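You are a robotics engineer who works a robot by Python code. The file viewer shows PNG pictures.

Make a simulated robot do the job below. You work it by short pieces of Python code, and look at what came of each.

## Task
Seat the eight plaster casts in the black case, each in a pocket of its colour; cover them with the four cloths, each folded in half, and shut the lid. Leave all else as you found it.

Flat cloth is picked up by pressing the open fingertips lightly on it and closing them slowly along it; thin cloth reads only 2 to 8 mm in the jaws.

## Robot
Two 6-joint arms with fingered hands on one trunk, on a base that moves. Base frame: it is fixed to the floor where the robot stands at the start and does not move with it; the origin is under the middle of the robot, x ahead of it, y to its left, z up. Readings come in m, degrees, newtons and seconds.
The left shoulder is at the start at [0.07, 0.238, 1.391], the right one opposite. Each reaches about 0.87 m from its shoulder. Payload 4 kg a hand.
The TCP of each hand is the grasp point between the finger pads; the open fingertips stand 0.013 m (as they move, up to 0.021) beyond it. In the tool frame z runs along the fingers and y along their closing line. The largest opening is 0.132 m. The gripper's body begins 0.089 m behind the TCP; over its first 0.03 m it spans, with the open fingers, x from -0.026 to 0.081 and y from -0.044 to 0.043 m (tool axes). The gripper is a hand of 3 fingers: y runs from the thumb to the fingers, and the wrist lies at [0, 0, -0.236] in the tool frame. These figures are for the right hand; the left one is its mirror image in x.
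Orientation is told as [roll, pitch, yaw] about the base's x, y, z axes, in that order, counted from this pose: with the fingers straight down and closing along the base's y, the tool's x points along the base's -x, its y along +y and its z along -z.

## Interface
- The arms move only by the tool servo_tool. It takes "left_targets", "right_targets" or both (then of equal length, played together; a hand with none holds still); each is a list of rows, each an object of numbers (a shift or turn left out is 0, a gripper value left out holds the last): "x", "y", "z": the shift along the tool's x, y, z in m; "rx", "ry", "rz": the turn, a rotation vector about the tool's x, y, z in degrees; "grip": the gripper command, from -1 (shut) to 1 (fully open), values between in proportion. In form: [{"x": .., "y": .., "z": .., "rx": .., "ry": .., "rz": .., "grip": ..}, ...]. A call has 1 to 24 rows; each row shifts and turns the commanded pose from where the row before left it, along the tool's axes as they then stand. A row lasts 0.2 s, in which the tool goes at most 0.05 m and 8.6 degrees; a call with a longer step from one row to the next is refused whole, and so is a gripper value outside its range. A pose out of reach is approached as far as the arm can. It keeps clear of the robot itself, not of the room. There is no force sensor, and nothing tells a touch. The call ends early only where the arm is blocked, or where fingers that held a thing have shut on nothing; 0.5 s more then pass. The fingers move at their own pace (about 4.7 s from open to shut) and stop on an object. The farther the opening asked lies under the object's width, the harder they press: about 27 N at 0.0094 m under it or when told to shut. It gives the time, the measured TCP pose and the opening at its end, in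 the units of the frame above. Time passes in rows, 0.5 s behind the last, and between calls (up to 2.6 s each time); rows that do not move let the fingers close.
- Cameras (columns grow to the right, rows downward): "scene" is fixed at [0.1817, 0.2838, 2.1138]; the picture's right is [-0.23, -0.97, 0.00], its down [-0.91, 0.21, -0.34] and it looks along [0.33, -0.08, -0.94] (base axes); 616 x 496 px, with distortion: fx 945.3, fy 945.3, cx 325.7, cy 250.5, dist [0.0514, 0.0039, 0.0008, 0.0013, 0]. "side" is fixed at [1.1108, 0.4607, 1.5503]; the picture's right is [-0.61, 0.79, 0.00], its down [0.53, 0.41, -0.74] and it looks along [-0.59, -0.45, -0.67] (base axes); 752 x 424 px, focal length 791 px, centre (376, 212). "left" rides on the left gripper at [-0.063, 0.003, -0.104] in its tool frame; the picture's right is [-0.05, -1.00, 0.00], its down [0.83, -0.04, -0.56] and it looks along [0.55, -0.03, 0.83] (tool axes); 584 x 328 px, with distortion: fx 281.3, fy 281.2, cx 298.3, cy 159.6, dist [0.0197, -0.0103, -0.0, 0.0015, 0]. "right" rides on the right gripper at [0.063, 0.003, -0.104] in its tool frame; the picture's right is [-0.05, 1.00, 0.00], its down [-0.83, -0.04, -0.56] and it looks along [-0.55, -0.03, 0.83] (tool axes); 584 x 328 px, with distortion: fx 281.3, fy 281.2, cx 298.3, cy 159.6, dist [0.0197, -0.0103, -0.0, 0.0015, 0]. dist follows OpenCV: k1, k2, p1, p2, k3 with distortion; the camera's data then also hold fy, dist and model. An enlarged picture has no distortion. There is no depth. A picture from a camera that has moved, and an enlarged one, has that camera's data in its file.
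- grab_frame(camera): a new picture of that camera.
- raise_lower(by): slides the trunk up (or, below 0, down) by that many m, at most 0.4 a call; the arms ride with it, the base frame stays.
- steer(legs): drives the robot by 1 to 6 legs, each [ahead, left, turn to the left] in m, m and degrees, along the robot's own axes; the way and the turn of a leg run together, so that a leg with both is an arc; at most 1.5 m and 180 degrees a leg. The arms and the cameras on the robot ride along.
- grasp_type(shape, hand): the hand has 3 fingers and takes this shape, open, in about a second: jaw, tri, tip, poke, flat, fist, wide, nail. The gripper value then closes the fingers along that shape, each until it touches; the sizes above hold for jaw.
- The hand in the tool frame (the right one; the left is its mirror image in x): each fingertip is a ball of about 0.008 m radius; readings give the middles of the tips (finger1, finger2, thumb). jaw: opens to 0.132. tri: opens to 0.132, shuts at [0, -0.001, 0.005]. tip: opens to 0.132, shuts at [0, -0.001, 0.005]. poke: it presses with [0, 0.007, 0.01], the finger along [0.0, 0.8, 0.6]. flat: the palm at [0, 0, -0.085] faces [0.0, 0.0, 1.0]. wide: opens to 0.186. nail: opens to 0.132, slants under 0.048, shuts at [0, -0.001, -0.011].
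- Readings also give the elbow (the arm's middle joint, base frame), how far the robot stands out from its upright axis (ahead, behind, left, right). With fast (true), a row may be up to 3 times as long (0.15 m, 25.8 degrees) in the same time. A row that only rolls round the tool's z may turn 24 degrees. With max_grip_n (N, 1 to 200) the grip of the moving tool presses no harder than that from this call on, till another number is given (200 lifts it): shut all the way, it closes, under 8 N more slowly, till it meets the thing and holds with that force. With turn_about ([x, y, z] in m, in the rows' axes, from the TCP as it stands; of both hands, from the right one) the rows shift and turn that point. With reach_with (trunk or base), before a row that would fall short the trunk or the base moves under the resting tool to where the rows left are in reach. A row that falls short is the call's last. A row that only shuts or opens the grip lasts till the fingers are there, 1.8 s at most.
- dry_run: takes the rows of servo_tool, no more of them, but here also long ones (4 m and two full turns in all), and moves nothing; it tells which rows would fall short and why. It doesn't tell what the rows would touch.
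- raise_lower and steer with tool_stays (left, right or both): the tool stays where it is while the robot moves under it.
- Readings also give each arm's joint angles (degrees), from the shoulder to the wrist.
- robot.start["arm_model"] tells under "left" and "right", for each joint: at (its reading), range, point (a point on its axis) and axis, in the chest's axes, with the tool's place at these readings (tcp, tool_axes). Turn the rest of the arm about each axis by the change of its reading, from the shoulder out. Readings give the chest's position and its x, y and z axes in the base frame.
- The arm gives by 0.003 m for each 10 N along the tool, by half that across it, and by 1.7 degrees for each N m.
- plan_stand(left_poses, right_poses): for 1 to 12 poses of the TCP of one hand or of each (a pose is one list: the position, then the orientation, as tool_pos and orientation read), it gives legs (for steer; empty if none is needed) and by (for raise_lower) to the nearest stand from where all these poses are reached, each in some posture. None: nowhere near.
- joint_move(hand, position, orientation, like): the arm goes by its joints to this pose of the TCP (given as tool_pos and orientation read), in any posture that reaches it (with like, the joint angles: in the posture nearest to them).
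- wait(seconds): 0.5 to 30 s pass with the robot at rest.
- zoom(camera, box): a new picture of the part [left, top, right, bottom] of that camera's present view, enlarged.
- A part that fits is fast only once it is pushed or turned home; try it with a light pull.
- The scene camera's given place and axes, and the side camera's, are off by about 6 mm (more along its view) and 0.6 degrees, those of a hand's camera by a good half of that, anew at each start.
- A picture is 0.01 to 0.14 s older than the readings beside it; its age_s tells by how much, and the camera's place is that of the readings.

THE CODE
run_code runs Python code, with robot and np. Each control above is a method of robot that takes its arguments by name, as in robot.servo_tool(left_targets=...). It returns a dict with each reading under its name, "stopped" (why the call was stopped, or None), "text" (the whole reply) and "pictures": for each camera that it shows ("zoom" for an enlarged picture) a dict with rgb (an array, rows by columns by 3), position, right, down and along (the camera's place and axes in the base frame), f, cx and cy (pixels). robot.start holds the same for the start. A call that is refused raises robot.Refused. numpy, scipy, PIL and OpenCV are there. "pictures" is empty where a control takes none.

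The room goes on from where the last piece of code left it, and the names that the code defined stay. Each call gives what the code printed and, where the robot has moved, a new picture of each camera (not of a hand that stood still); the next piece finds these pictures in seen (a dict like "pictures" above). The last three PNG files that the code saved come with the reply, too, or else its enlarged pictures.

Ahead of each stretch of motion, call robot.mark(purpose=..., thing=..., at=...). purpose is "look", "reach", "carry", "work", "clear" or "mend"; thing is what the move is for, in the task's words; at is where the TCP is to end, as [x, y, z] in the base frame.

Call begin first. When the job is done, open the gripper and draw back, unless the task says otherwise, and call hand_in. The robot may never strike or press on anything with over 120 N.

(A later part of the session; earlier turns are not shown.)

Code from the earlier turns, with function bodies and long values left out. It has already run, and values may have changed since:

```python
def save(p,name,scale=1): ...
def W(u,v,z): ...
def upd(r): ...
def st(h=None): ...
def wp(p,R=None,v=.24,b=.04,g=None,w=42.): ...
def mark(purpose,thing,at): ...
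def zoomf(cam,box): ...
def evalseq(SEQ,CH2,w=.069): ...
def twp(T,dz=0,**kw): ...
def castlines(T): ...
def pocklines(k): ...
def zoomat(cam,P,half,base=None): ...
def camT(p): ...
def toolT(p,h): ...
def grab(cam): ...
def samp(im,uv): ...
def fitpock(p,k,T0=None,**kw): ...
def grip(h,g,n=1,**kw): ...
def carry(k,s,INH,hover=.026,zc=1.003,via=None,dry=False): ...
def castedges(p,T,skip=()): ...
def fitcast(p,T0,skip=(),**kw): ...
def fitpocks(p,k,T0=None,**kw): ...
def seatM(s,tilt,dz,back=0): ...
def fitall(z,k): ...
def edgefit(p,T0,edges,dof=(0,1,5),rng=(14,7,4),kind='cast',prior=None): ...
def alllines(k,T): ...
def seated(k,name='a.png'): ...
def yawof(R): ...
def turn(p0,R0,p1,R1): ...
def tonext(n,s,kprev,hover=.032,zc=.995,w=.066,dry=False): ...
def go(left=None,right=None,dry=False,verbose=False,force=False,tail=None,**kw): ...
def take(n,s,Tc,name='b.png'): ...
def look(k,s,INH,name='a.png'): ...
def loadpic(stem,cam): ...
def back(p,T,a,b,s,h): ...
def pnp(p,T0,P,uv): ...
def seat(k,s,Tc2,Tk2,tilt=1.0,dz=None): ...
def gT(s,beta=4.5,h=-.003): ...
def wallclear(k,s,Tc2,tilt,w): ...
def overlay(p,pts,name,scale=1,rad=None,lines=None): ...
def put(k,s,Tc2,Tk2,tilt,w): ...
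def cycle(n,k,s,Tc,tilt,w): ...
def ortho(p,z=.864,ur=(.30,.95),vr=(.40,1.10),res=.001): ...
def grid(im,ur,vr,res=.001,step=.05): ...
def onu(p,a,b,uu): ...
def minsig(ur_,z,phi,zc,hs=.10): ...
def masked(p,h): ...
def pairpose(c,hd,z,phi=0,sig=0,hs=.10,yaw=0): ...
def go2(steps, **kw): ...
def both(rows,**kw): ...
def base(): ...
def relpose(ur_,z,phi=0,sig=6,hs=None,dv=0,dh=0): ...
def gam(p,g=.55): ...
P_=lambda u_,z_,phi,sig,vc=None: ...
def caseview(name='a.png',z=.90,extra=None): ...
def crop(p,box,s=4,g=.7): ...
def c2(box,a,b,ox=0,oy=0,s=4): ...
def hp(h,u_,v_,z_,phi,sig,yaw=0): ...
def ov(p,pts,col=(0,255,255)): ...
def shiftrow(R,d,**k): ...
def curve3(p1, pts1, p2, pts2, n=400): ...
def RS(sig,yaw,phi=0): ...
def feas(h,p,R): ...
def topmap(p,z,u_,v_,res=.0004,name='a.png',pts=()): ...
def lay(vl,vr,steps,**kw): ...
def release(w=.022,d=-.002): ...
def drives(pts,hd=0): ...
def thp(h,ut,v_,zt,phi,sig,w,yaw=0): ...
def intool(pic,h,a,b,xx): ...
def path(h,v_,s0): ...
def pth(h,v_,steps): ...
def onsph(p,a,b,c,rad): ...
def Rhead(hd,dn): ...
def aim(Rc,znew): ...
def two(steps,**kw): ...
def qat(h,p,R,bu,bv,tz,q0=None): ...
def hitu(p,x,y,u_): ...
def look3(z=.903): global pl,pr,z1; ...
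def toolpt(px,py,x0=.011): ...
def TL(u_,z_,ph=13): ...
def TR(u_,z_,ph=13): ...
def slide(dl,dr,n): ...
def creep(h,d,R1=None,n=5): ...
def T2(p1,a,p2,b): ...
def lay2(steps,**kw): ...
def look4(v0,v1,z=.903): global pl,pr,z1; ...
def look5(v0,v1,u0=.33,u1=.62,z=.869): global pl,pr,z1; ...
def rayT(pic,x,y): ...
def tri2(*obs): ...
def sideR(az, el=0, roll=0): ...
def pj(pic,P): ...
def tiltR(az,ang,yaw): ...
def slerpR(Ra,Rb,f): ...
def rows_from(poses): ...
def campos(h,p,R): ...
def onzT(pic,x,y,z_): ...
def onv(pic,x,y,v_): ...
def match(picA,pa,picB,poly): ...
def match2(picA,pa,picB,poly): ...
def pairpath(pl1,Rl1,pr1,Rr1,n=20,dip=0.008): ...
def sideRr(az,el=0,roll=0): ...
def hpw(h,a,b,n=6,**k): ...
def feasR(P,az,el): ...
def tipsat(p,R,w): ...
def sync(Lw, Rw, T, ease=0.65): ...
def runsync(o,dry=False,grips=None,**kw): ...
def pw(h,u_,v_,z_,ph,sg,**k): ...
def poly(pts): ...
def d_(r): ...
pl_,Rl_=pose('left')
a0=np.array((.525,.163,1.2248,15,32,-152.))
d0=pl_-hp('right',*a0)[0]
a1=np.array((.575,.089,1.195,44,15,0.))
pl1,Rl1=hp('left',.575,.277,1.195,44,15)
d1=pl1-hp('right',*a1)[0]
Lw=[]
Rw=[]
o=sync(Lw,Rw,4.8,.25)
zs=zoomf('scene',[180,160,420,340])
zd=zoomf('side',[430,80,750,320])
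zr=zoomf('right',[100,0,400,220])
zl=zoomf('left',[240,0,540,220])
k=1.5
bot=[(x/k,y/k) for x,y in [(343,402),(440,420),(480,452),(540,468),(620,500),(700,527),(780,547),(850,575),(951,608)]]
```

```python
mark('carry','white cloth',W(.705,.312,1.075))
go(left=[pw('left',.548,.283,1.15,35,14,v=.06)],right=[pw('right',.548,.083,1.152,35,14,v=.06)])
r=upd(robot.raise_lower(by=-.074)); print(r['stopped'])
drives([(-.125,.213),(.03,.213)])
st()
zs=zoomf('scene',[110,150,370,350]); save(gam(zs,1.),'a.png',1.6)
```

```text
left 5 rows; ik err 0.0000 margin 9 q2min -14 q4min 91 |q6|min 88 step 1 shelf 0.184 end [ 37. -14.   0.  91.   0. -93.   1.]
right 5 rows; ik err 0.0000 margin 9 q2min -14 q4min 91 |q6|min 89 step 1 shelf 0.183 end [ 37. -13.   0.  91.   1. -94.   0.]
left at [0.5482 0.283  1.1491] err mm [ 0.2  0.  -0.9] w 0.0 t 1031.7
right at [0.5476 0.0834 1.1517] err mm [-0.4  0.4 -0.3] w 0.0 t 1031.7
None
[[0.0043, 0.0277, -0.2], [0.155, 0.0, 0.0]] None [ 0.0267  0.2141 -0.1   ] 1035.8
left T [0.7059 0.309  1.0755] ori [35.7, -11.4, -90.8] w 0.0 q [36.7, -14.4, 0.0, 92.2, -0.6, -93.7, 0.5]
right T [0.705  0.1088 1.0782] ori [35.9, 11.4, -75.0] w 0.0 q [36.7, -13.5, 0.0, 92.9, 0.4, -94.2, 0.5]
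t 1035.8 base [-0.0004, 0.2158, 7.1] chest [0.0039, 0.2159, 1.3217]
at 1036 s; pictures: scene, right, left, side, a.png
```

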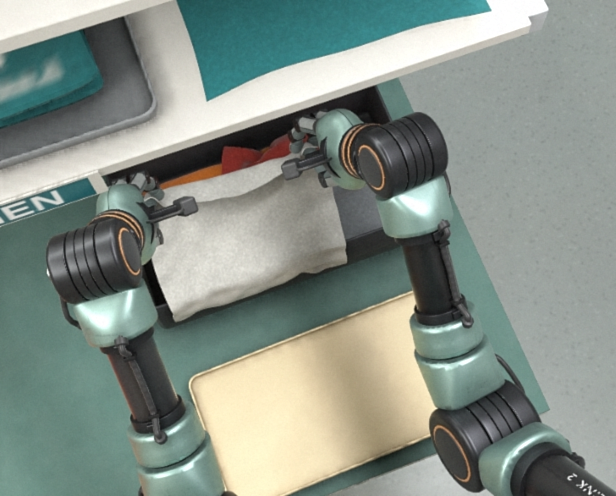

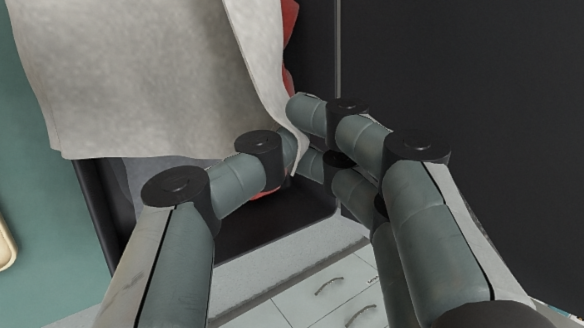

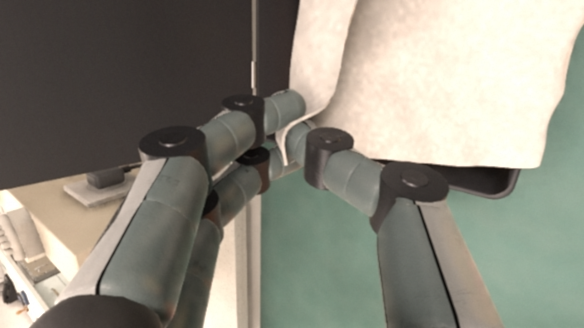

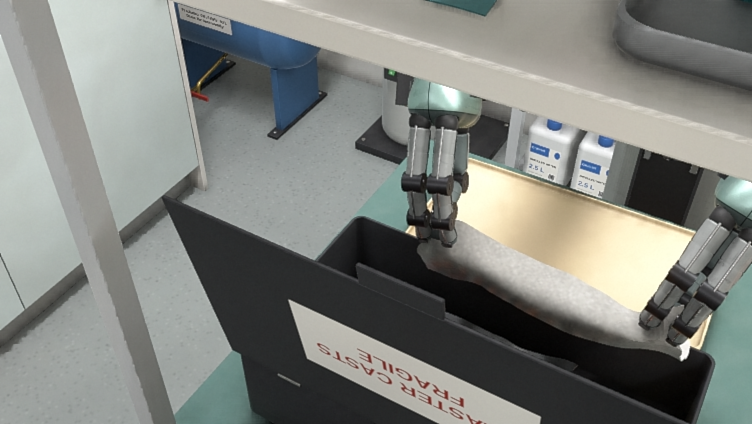

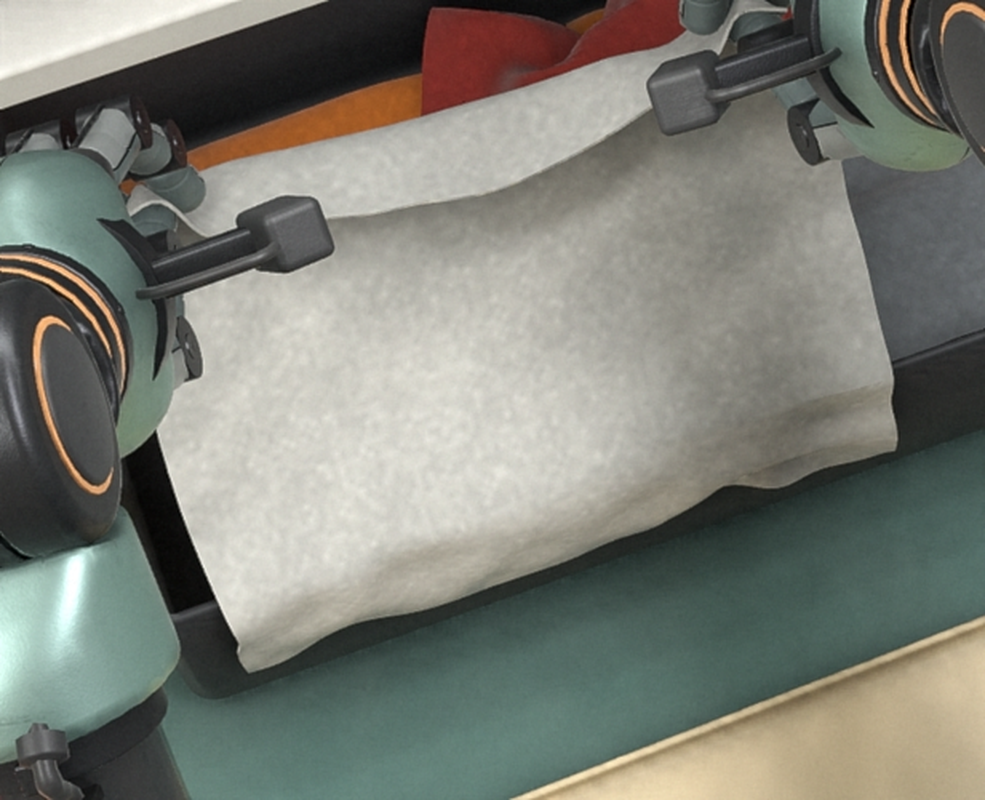

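```python
print(onzT(zs,217/1.6,603/1.6,.963),onzT(zs,891/1.6,365/1.6,.963))
mark('work','white cloth',W(.775,.318,.995))
L=[pw('left',.735,.313,1.015,33,10,v=.08,b=.02),pw('left',.775,.317,.992,33,7,v=.06)]
Rr=[pw('right',.735,.111,1.017,33,10,v=.08,b=.02),pw('right',.775,.114,.994,33,7,v=.06)]
go(left=L,right=Rr)
zs=zoomf('scene',[110,130,370,330]); save(gam(zs,1.),'a.png',1.6)
zr=grab('right'); zl=grab('left')
save(np.vstack([gam(zl,1.)['rgb'],gam(zr,.9)['rgb']]),'b.png',1.7)
```

```text
[0.6169 0.3344 0.963 ] [0.6156 0.0933 0.963 ]
left 9 rows; ik err 0.0000 margin 9 q2min -14 q4min 62 |q6|min 74 step 4 shelf 0.103 end [ 45. -12.   0.  62.  -5. -74.   4.]
right 9 rows; ik err 0.0000 margin 9 q2min -14 q4min 62 |q6|min 74 step 4 shelf 0.101 end [ 45. -13.   0.  62.  -6. -74.   4.]
left at [0.7745 0.3174 0.9924] err mm [-0.5  0.4  0.4] w 0.0 t 1038.3
right at [0.7742 0.1137 0.9943] err mm [-0.8 -0.3  0.3] w 0.0 t 1038.3
at 1039 s; pictures: scene, right, left, side, a.png, b.png
```

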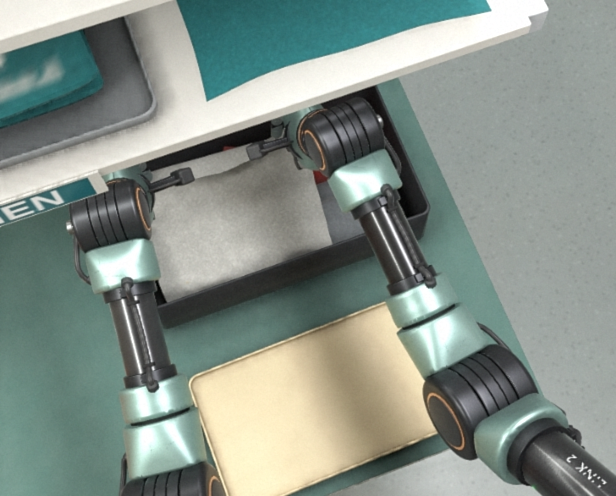

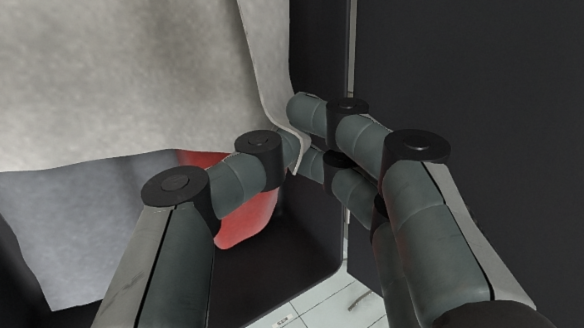

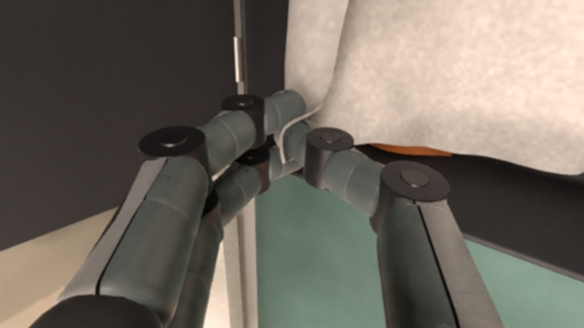

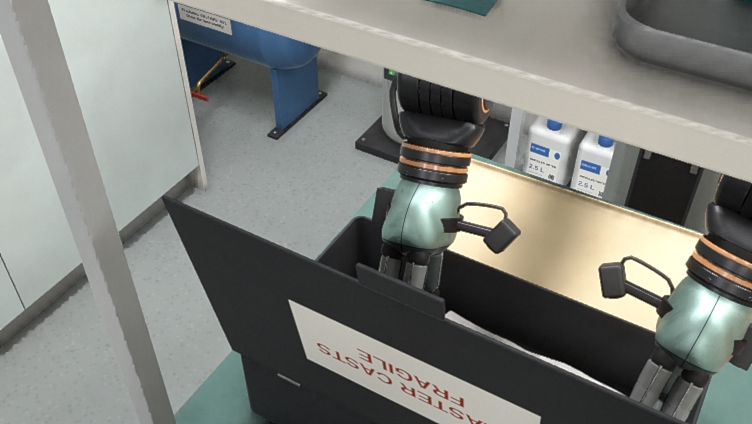

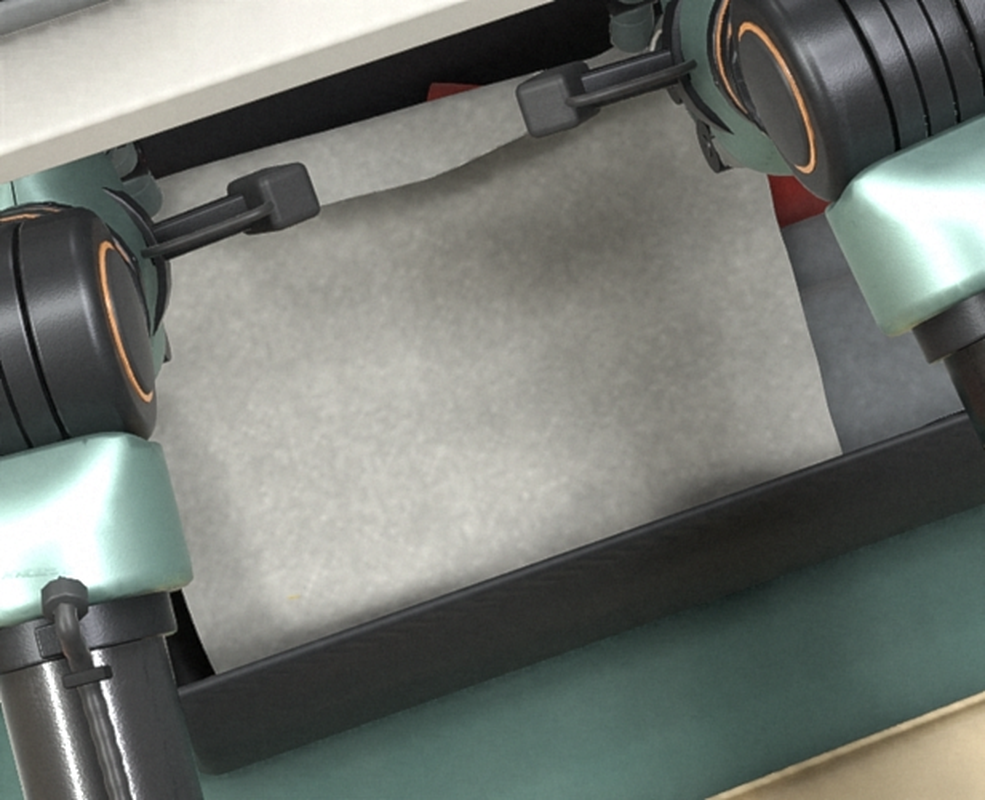

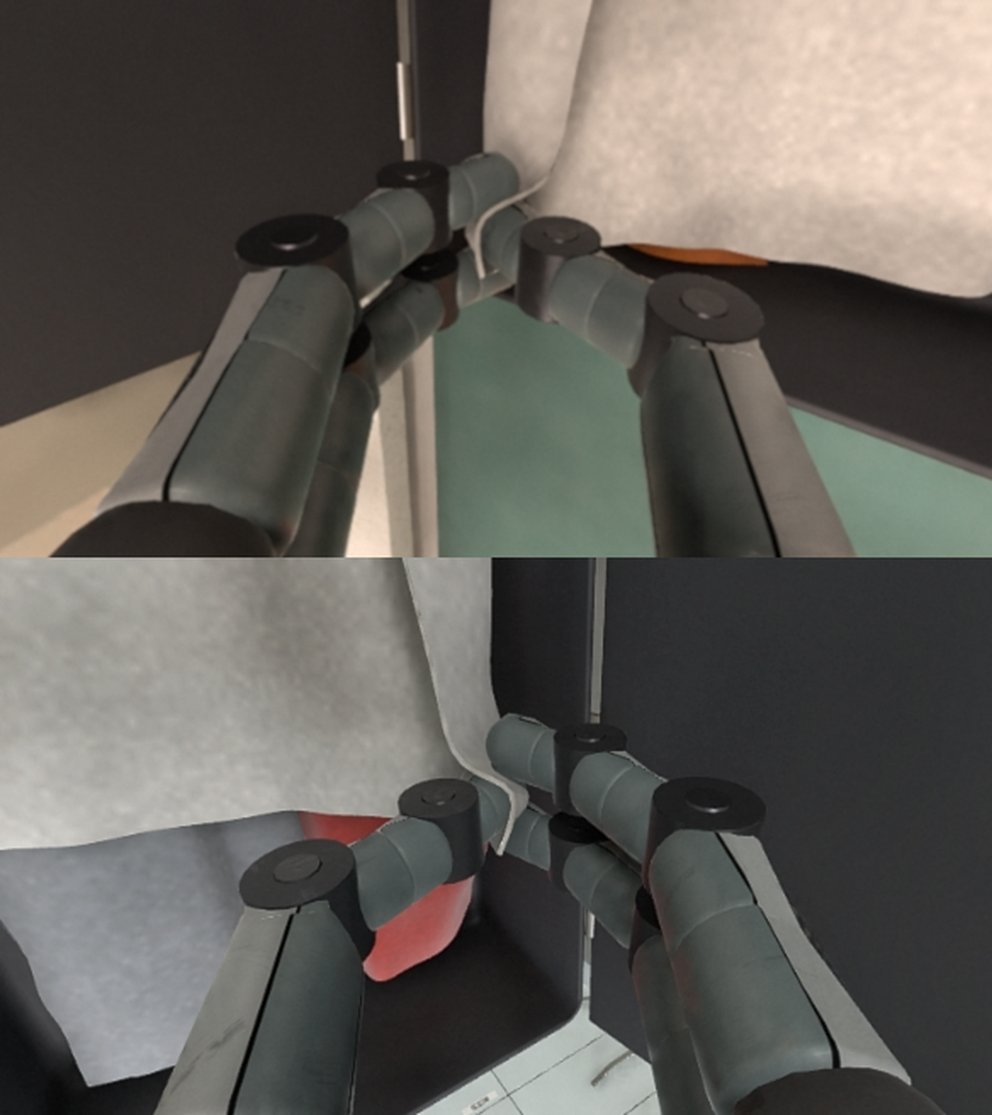

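```python
zd=zoomf('side',[430,270,700,424]); save(gam(zd,.6),'a.png',1.6)
print(onzT(zs,216/1.6,672/1.6,.9),onzT(zs,841/1.6,453/1.6,.91),onzT(zs,780/1.6,228/1.6,.912),onzT(zs,185/1.6,600/1.6,.9))
```

```text
[0.6415 0.3381 0.9   ] [0.6362 0.104  0.91  ] [0.7254 0.0938 0.912 ] [0.671  0.3404 0.9   ]
at 1039 s; pictures: a.png
```

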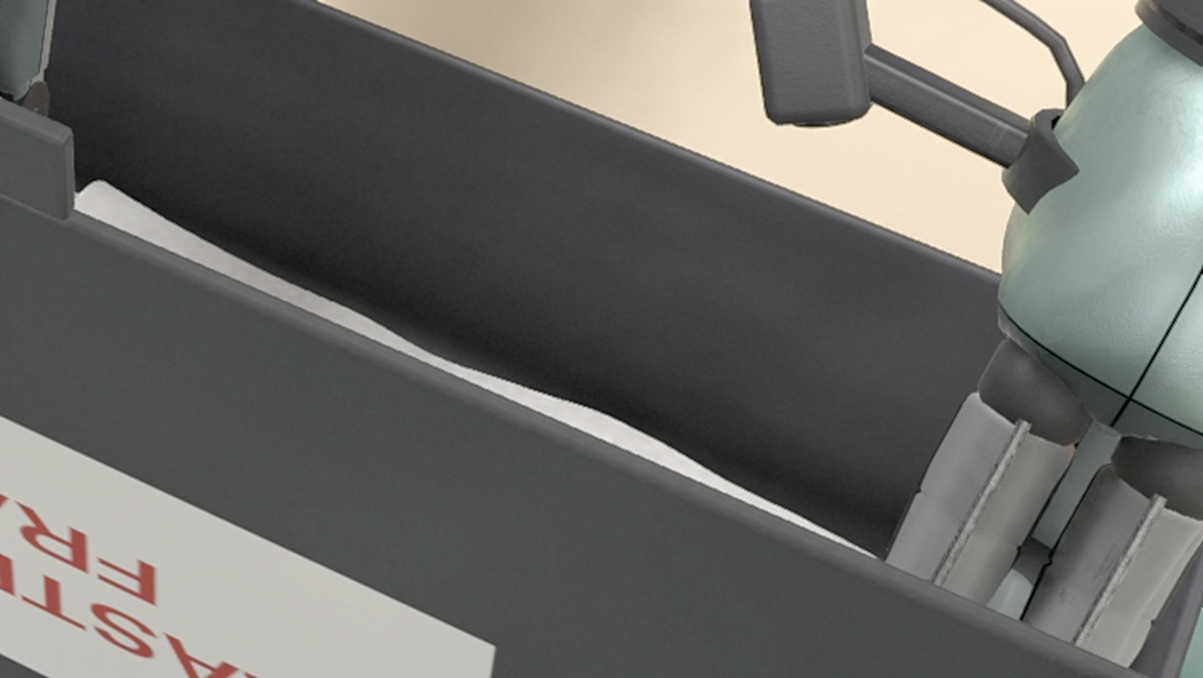

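```python
k=1.6
print(onv(zd,100/k,180/k,.104),onv(zd,100/k,180/k,.11))
for z_ in (.89,.9,.91): print(z_,[onzT(zd,x/k,y/k,z_).round(3).tolist()[:2] for x,y in [(100,180),(300,288),(450,362),(600,410),(750,495),(870,552)]])
```

```text
[0.6404 0.104  0.9015] [0.6552 0.11   0.92  ]
0.89 [[0.631, 0.1], [0.638, 0.157], [0.64, 0.196], [0.636, 0.232], [0.641, 0.27], [0.643, 0.298]]
0.9 [[0.639, 0.104], [0.646, 0.159], [0.648, 0.198], [0.644, 0.233], [0.649, 0.27], [0.651, 0.298]]
0.91 [[0.647, 0.107], [0.653, 0.162], [0.656, 0.2], [0.652, 0.234], [0.657, 0.271], [0.658, 0.298]]
at 1039 s; pictures: none, as the robot has not moved
```

```python
mark('work','white cloth',W(.664,.323,.937))
L=[pw('left',.785,.318,.996,33,7,v=.04,b=.003),pw('left',.762,.32,1.005,26,6,v=.08,b=.02),pw('left',.71,.322,.975,12,4,v=.08,b=.02),pw('left',.668,.323,.94,2,2,v=.06)]
Rr=[pw('right',.785,.115,.998,33,7,v=.04,b=.003),pw('right',.762,.117,1.007,26,7,v=.08,b=.02),pw('right',.71,.119,.977,12,6,v=.08,b=.02),pw('right',.671,.12,.941,2,4,v=.06)]
go(left=L,right=Rr)
zs=zoomf('scene',[110,130,370,330]); save(gam(zs,1.),'a.png',1.6)
zr=grab('right'); zl=grab('left')
save(np.vstack([gam(zl,1.)['rgb'],gam(zr,.9)['rgb']]),'b.png',1.7)
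```

```text
left 12 rows; ik err 0.0000 margin 10 q2min -13 q4min 54 |q6|min 73 step 6 shelf 0.140 end [  48.  -13.    0.   54.   -7. -101.    8.]
right 12 rows; ik err 0.0000 margin 9 q2min -14 q4min 51 |q6|min 73 step 6 shelf 0.138 end [ 50. -14.   0.  51.  -6. -99.   9.]
left at [0.6693 0.323  0.9406] err mm [ 1.3 -0.   0.6] w 0.0 t 1042.3
right at [0.6725 0.1208 0.941 ] err mm [1.5 0.8 0. ] w 0.0 t 1042.3
at 1042 s; pictures: scene, right, left, side, a.png, b.png
```

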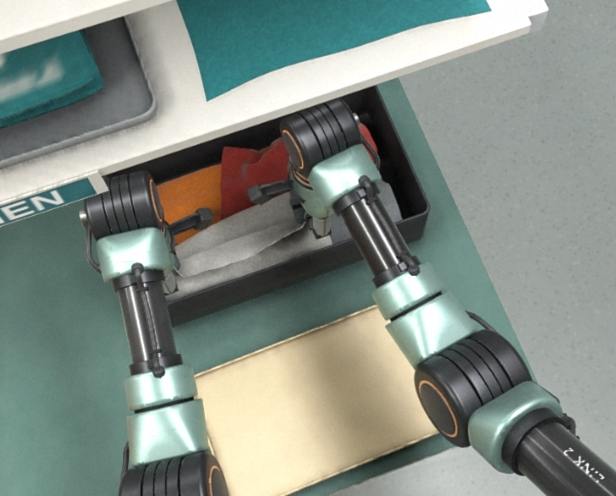

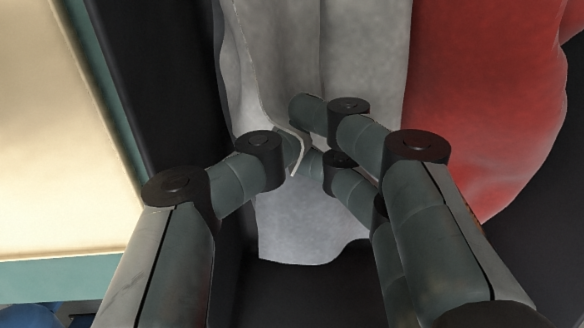

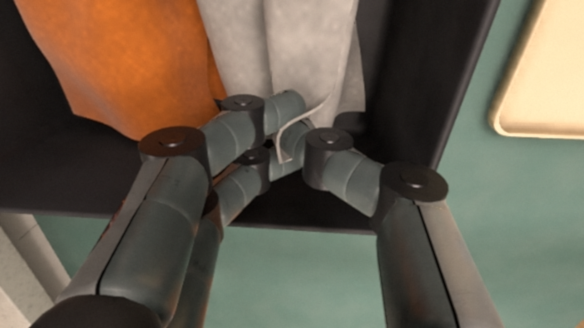

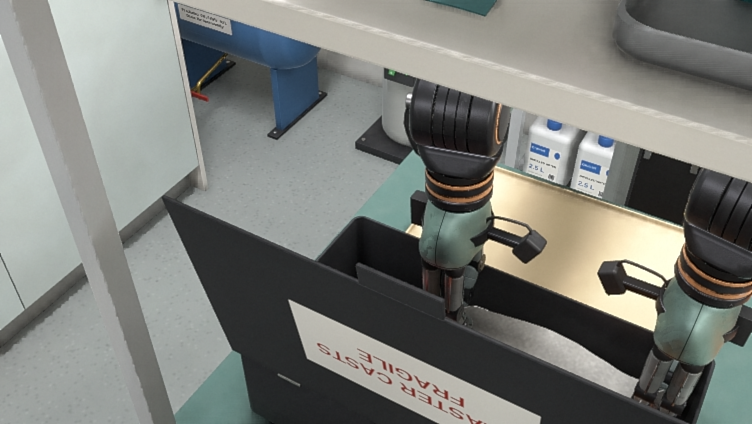

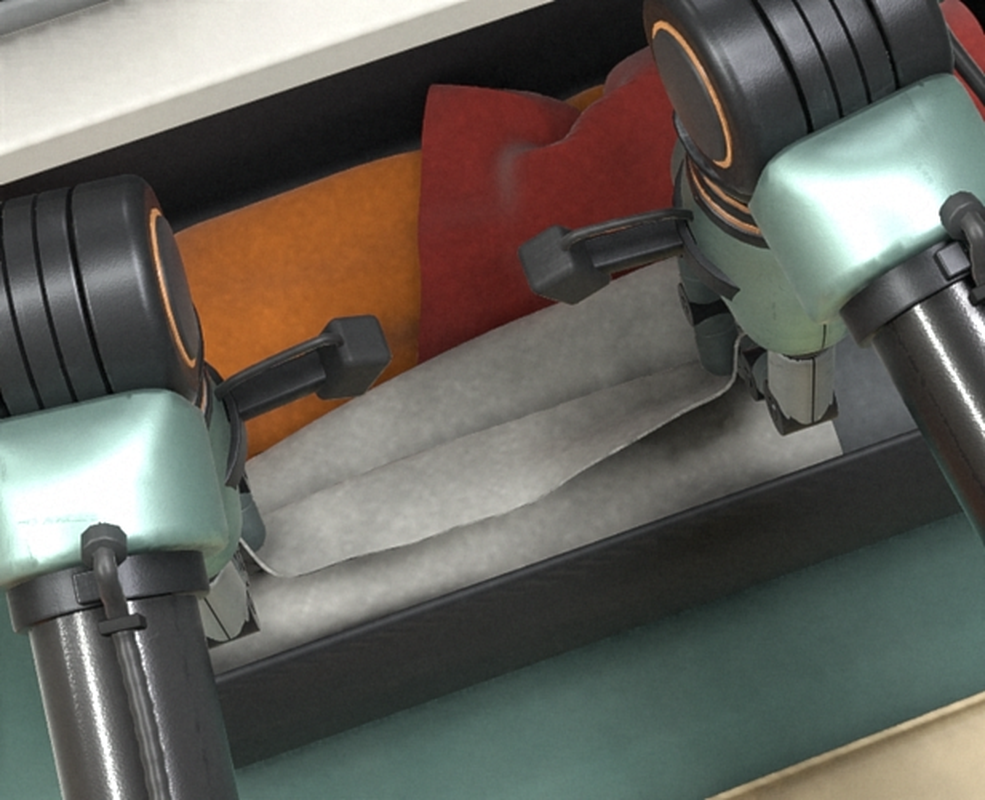

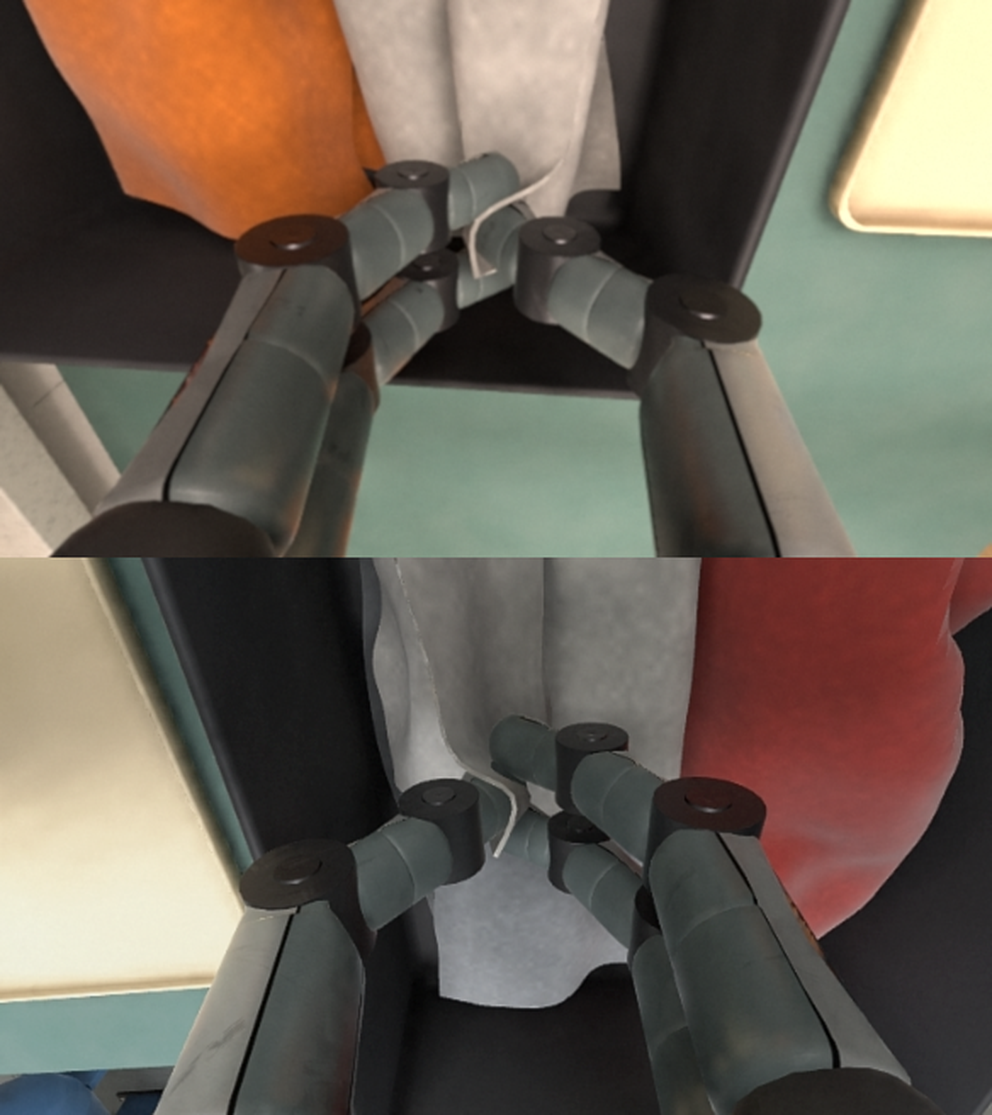

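```python
q=1.7;oy=557.6;k=1.6
print('L low corner',[onzT(zl,620/q,190/q,z_).round(3).tolist() for z_ in (.87,.88,.89,.9)])
far=[(x/k,y/k) for x,y in [(250,458),(300,428),(360,395),(420,365),(500,328),(560,303),(620,277),(680,255)]]
for p in [(335,5),(360,90),(385,160)]: print('fold L',p,match2(zl,(p[0]/q,p[1]/q),zs,far))
for p in [(698,565),(692,660),(685,750)]: print('fold R',p,match2(zr,(p[0]/q,(p[1]-oy)/q),zs,far))
cr=[(x/k,y/k) for x,y in [(262,518),(330,484),(420,452),(520,417),(620,385),(695,360)]]
for p in [(450,5),(456,80),(462,150)]: print('crease L',p,match2(zl,(p[0]/q,p[1]/q),zs,cr))
for p in [(543,565),(543,650),(545,710)]: print('crease R',p,match2(zr,(p[0]/q,(p[1]-oy)/q),zs,cr))
th=[(x/k,y/k) for x,y in [(280,575),(330,566),(400,546),(460,528),(535,500),(600,460),(680,415),(725,395)]]
for p in [(603,5),(585,90),(565,160)]: print('top hem L',p,match2(zl,(p[0]/q,p[1]/q),zs,th))
for p in [(397,565),(425,650),(450,745)]: print('top hem R',p,match2(zr,(p[0]/q,(p[1]-oy)/q),zs,th))
print('R low hem',[[onzT(zr,x/q,(y-oy)/q,z_).round(3).tolist() for z_ in (.88,.895)] for x,y in [(378,600),(373,660),(395,790)]])
zl2=zoomf('left',[170,0,400,150]); zr2=zoomf('right',[190,0,440,170])
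save(gam(zl2,1.),'a.png',1.7); save(gam(zr2,.8),'b.png',1.7)
```

```text
L low corner [[0.626, 0.335, 0.87], [0.628, 0.331, 0.88], [0.63, 0.327, 0.89], [0.632, 0.323, 0.9]]
fold L (335, 5) (array([0.7216, 0.2733, 0.8969]), [0.1, 0.1], array([201., 260.]))
fold L (360, 90) (array([0.7183, 0.2969, 0.8932]), [0.0, 0.0], array([165., 281.]))
fold L (385, 160) (array([0.6973, 0.3012, 0.9429]), [0.8, 0.8], array([156., 286.]))
fold R (698, 565) (array([0.7078, 0.1711, 0.9569]), [0.1, 0.1], array([367., 182.]))
fold R (692, 660) (array([0.7103, 0.1539, 0.9535]), [0.0, 0.0], array([395., 170.]))
fold R (685, 750) (array([0.7084, 0.1372, 0.96  ]), [0.5, 0.5], array([424., 160.]))
crease L (450, 5) (array([0.6851, 0.2703, 0.9233]), [0.2, 0.2], array([219., 298.]))
crease L (456, 80) (array([0.6836, 0.2863, 0.9245]), [0.1, 0.1], array([193., 309.]))
crease L (462, 150) (array([0.6823, 0.3047, 0.9221]), [0.3, 0.3], array([164., 324.]))
crease R (543, 565) (array([0.6826, 0.172 , 0.9264]), [0.2, 0.2], array([384., 242.]))
crease R (543, 650) (array([0.6824, 0.1528, 0.9261]), [0.0, 0.0], array([416., 231.]))
crease R (545, 710) (array([0.6811, 0.1409, 0.932 ]), [2.1, 2.1], array([434., 225.]))
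top hem L (603, 5) (array([0.651 , 0.2681, 0.9334]), [0.1, 0.1], array([240., 344.]))
top hem L (585, 90) (array([0.6524, 0.2855, 0.9328]), [0.0, 0.0], array([210., 353.]))
top hem L (565, 160) (array([0.6552, 0.3025, 0.9328]), [0.0, 0.0], array([179., 359.]))
top hem R (397, 565) (array([0.6525, 0.1739, 0.9486]), [0.2, 0.2], array([397., 275.]))
top hem R (425, 650) (array([0.6557, 0.1578, 0.9481]), [0.1, 0.1], array([422., 261.]))
top hem R (450, 745) (array([0.6581, 0.1379, 0.9479]), [1.2, 1.2], array([453., 247.]))
R low hem [[[0.633, 0.163, 0.88], [0.636, 0.164, 0.895]], [[0.627, 0.145, 0.88], [0.631, 0.147, 0.895]], [[0.627, 0.095, 0.88], [0.631, 0.102, 0.895]]]
at 1042 s; pictures: a.png, b.png
```

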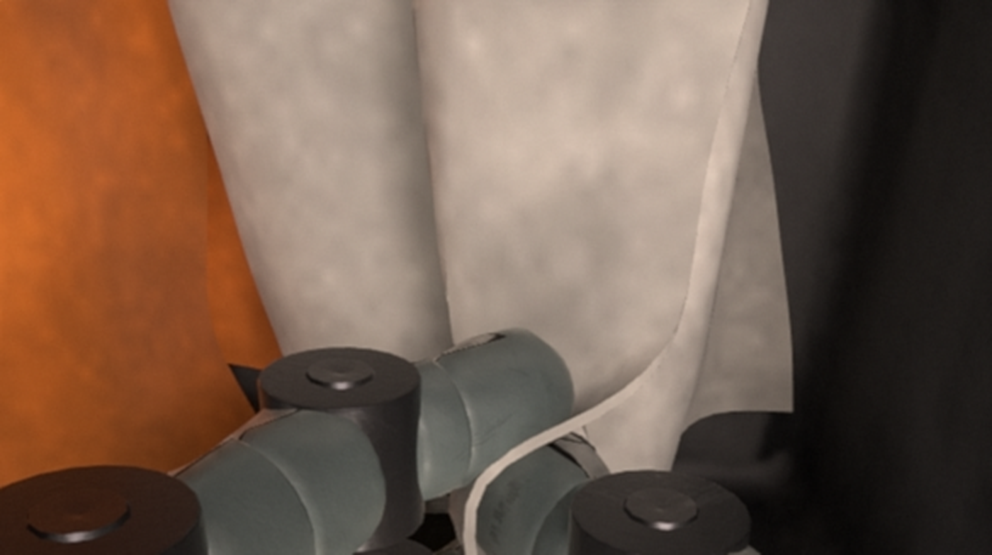

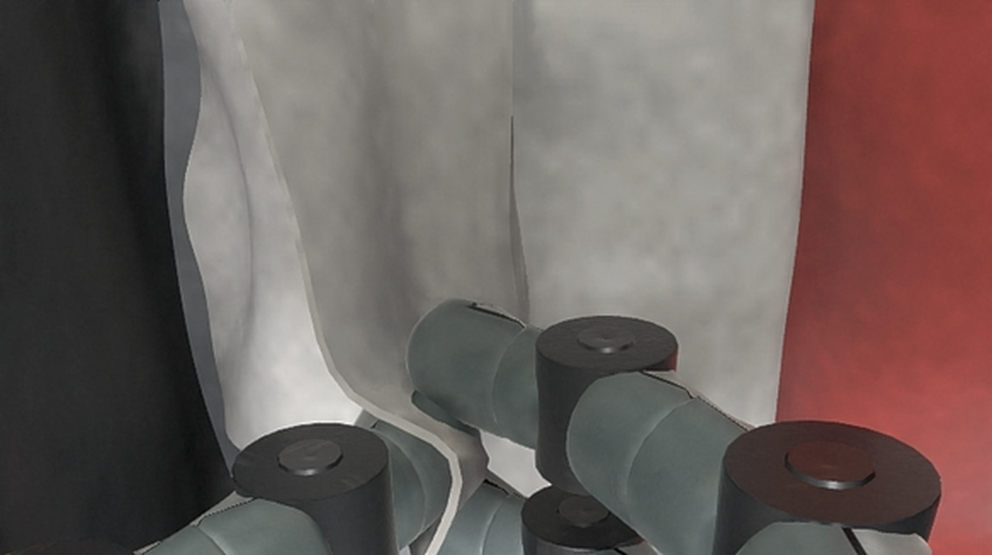

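```python
mark('mend','white cloth',W(.806,.321,.997))
L=[pw('left',.70,.323,.995,14,5,v=.1,b=.025),pw('left',.76,.322,1.018,30,7,v=.1,b=.025),pw('left',.806,.321,.997,38,7,v=.06)]
Rr=[pw('right',.70,.119,.995,14,7,v=.1,b=.025),pw('right',.76,.118,1.018,30,8,v=.1,b=.025),pw('right',.803,.116,.998,38,8,v=.06)]
go(left=L,right=Rr)
zs=zoomf('scene',[110,130,370,330]); save(gam(zs,1.),'a.png',1.6)
zr=grab('right'); zl=grab('left')
save(np.vstack([gam(zl,1.)['rgb'],gam(zr,.9)['rgb']]),'b.png',1.7)
zd=zoomf('side',[430,270,700,424]); save(gam(zd,.6),'c.png',1.4)
```

```text
left 11 rows; ik err 0.0000 margin 10 q2min -13 q4min 56 |q6|min 66 step 5 shelf 0.131 end [ 48. -11.   0.  56.  -4. -66.   4.]
right 11 rows; ik err 0.0000 margin 9 q2min -14 q4min 54 |q6|min 66 step 5 shelf 0.131 end [ 48. -12.   0.  56.  -4. -66.   4.]
left at [0.8053 0.3212 0.9957] err mm [-0.7  0.2 -1.3] w 0.0 t 1045.5
right at [0.8023 0.1152 0.9973] err mm [-0.7 -0.8 -0.7] w 0.0 t 1045.5
at 1046 s; pictures: scene, right, left, side, a.png, b.png, c.png
```

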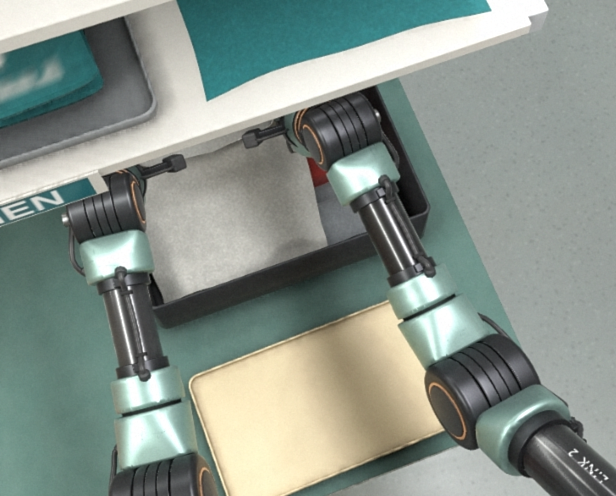

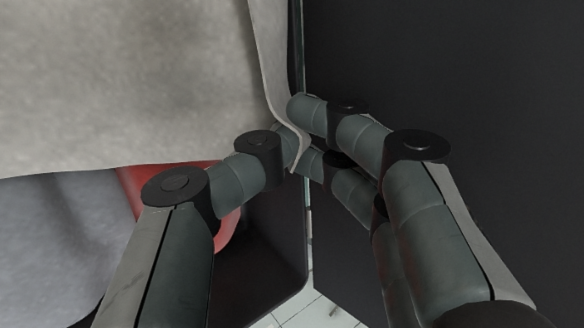

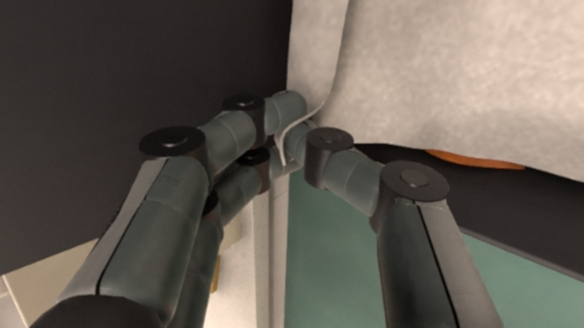

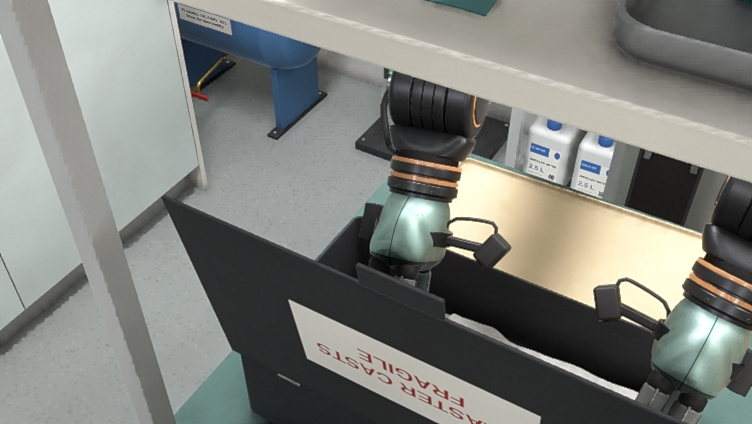

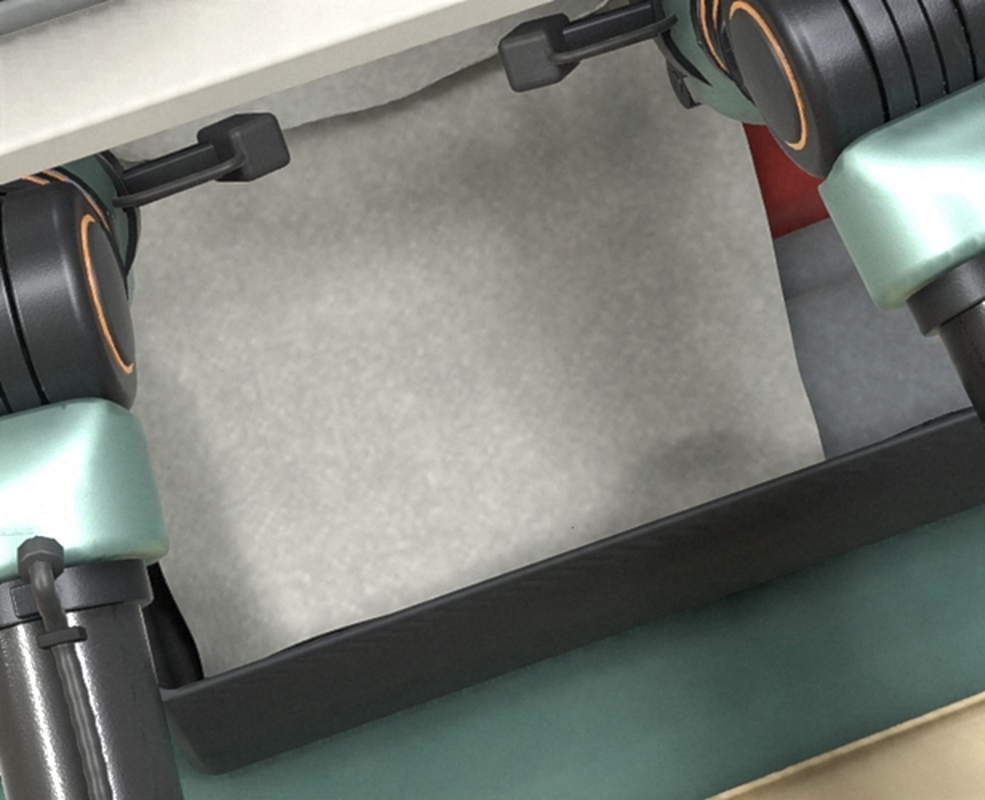

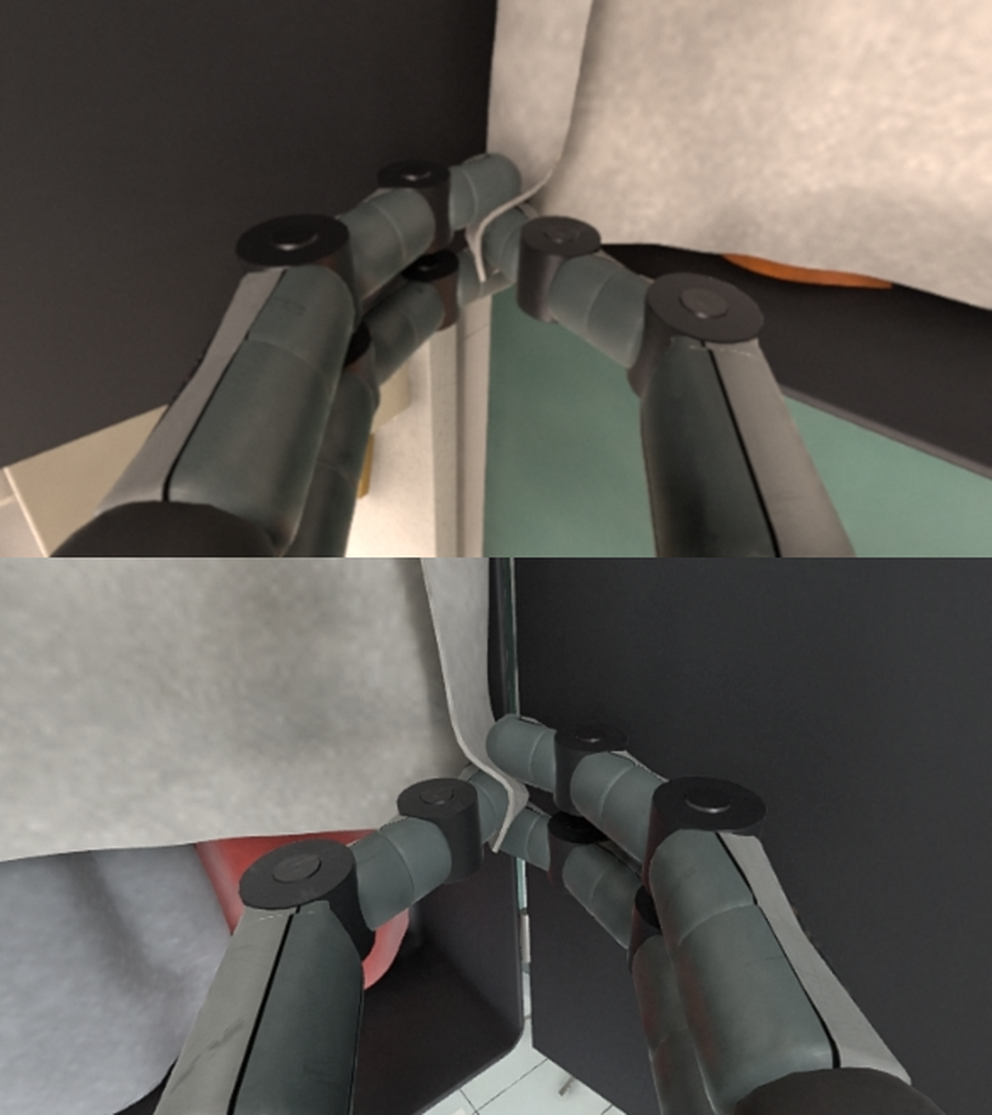

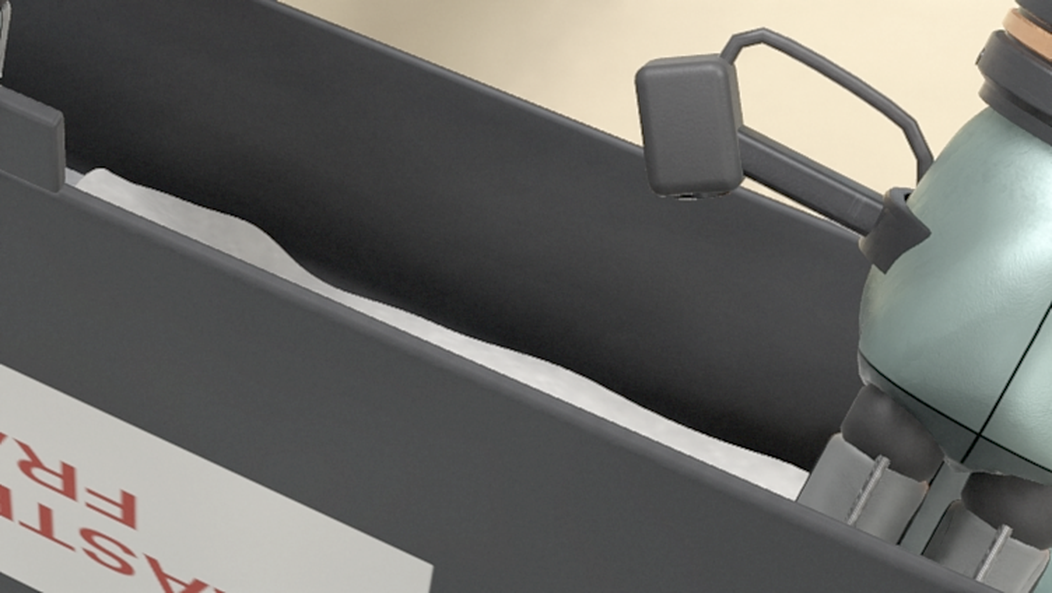

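```python
q=1.7;oy=557.6;k=1.6
far=[(x/k,y/k) for x,y in [(775,240),(800,230),(828,218)]]
for p in [(197,842),(215,885),(235,930)]: print('grey fold',p,match2(zr,(p[0]/q,(p[1]-oy)/q),zs,far),[onzT(zr,p[0]/q,(p[1]-oy)/q,z_).round(3).tolist()[:2] for z_ in (.90,.91,.92)])
for p in [(90,860),(130,940),(170,1020)]: print('grey valley',[onzT(zr,p[0]/q,(p[1]-oy)/q,z_).round(3).tolist()[:2] for z_ in (.89,.9,.91)])
print('white hem',[onzT(zs,x/k,y/k,.903).round(3).tolist()[:2] for x,y in [(203,677),(330,632),(823,459)]])
for z_ in (.9,.91): print(z_,[onzT(zd,x/1.4,y/1.4,z_).round(3).tolist()[:2] for x,y in [(100,169),(250,222),(320,280),(560,368),(800,468)]])
zs2=zoomf('scene',[290,140,440,270]); save(gam(zs2,.7),'a.png',1.5)
```

```text
grey fold (197, 842) (array([0.7324, 0.0826, 0.8878]), [0.1, 0.1], array([502., 143.])) [[0.732, 0.087], [0.732, 0.091], [0.732, 0.095]]
grey fold (215, 885) (array([0.731 , 0.0713, 0.8987]), [3.4, 3.4], array([518., 136.])) [[0.733, 0.069], [0.733, 0.074], [0.733, 0.078]]
grey fold (235, 930) (array([0.7266, 0.0706, 0.9239]), [10.6, 10.6], array([518., 136.])) [[0.734, 0.047], [0.734, 0.053], [0.734, 0.059]]
grey valley [[0.702, 0.088], [0.703, 0.091], [0.705, 0.095]]
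grey valley [[0.702, 0.053], [0.703, 0.059], [0.705, 0.064]]
grey valley [[0.702, 0.012], [0.703, 0.019], [0.705, 0.027]]
white hem [[0.64, 0.343], [0.64, 0.296], [0.639, 0.11]]
0.9 [[0.641, 0.108], [0.638, 0.152], [0.647, 0.176], [0.642, 0.242], [0.641, 0.305]]
0.91 [[0.649, 0.112], [0.646, 0.154], [0.654, 0.178], [0.65, 0.243], [0.649, 0.305]]
at 1046 s; pictures: a.png
```

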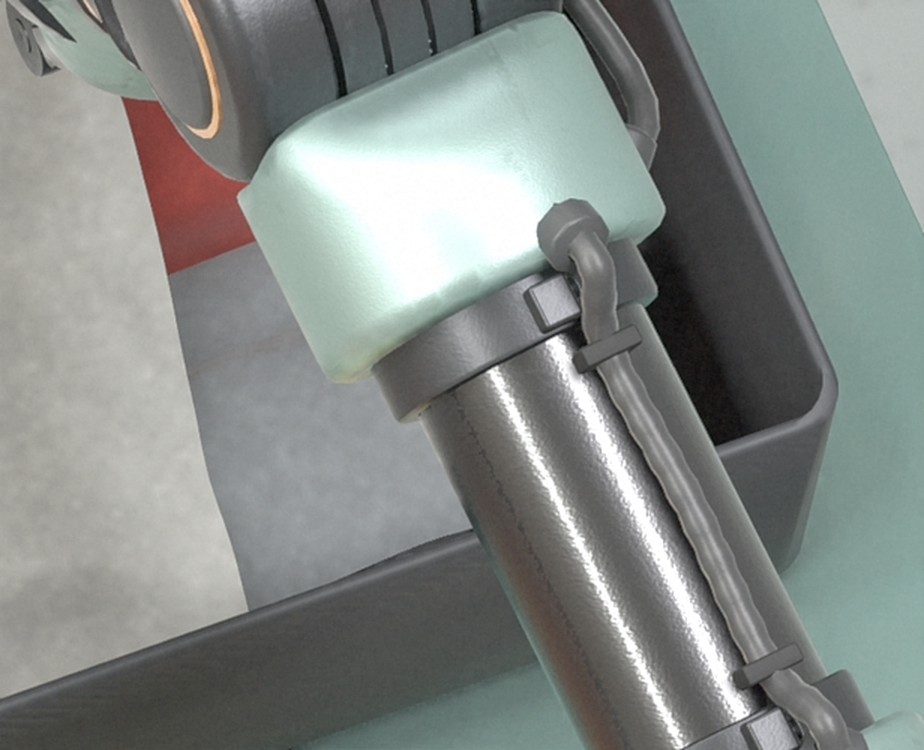

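```python
mark('work','white cloth',W(.672,.325,.946))
L=[pw('left',.804,.322,.977,40,6,v=.05,b=.012),pw('left',.785,.323,.957,36,5,v=.06,b=.015),pw('left',.715,.325,.949,25,5,v=.06)]
Rr=[pw('right',.802,.117,.979,40,7,v=.05,b=.012),pw('right',.785,.117,.959,36,7,v=.06,b=.015),pw('right',.717,.119,.951,25,8,v=.06)]
go(left=L,right=Rr)
zs=zoomf('scene',[110,130,370,330]); save(gam(zs,1.),'a.png',1.6)
zr=grab('right'); zl=grab('left')
save(np.vstack([gam(zl,1.)['rgb'],gam(zr,.9)['rgb']]),'b.png',1.7)
```

```text
left 11 rows; ik err 0.0000 margin 10 q2min -13 q4min 56 |q6|min 62 step 3 shelf 0.185 end [ 37. -13.   0.  71.  -8. -83.   4.]
right 11 rows; ik err 0.0000 margin 9 q2min -14 q4min 56 |q6|min 62 step 3 shelf 0.184 end [ 38. -14.   0.  69.  -6. -82.   4.]
left at [0.715  0.325  0.9493] err mm [-0.  -0.   0.3] w 0.0 t 1048.3
right at [0.7165 0.1194 0.9514] err mm [-0.5  0.4  0.4] w 0.0 t 1048.3
at 1048 s; pictures: scene, right, left, side, a.png, b.png
```

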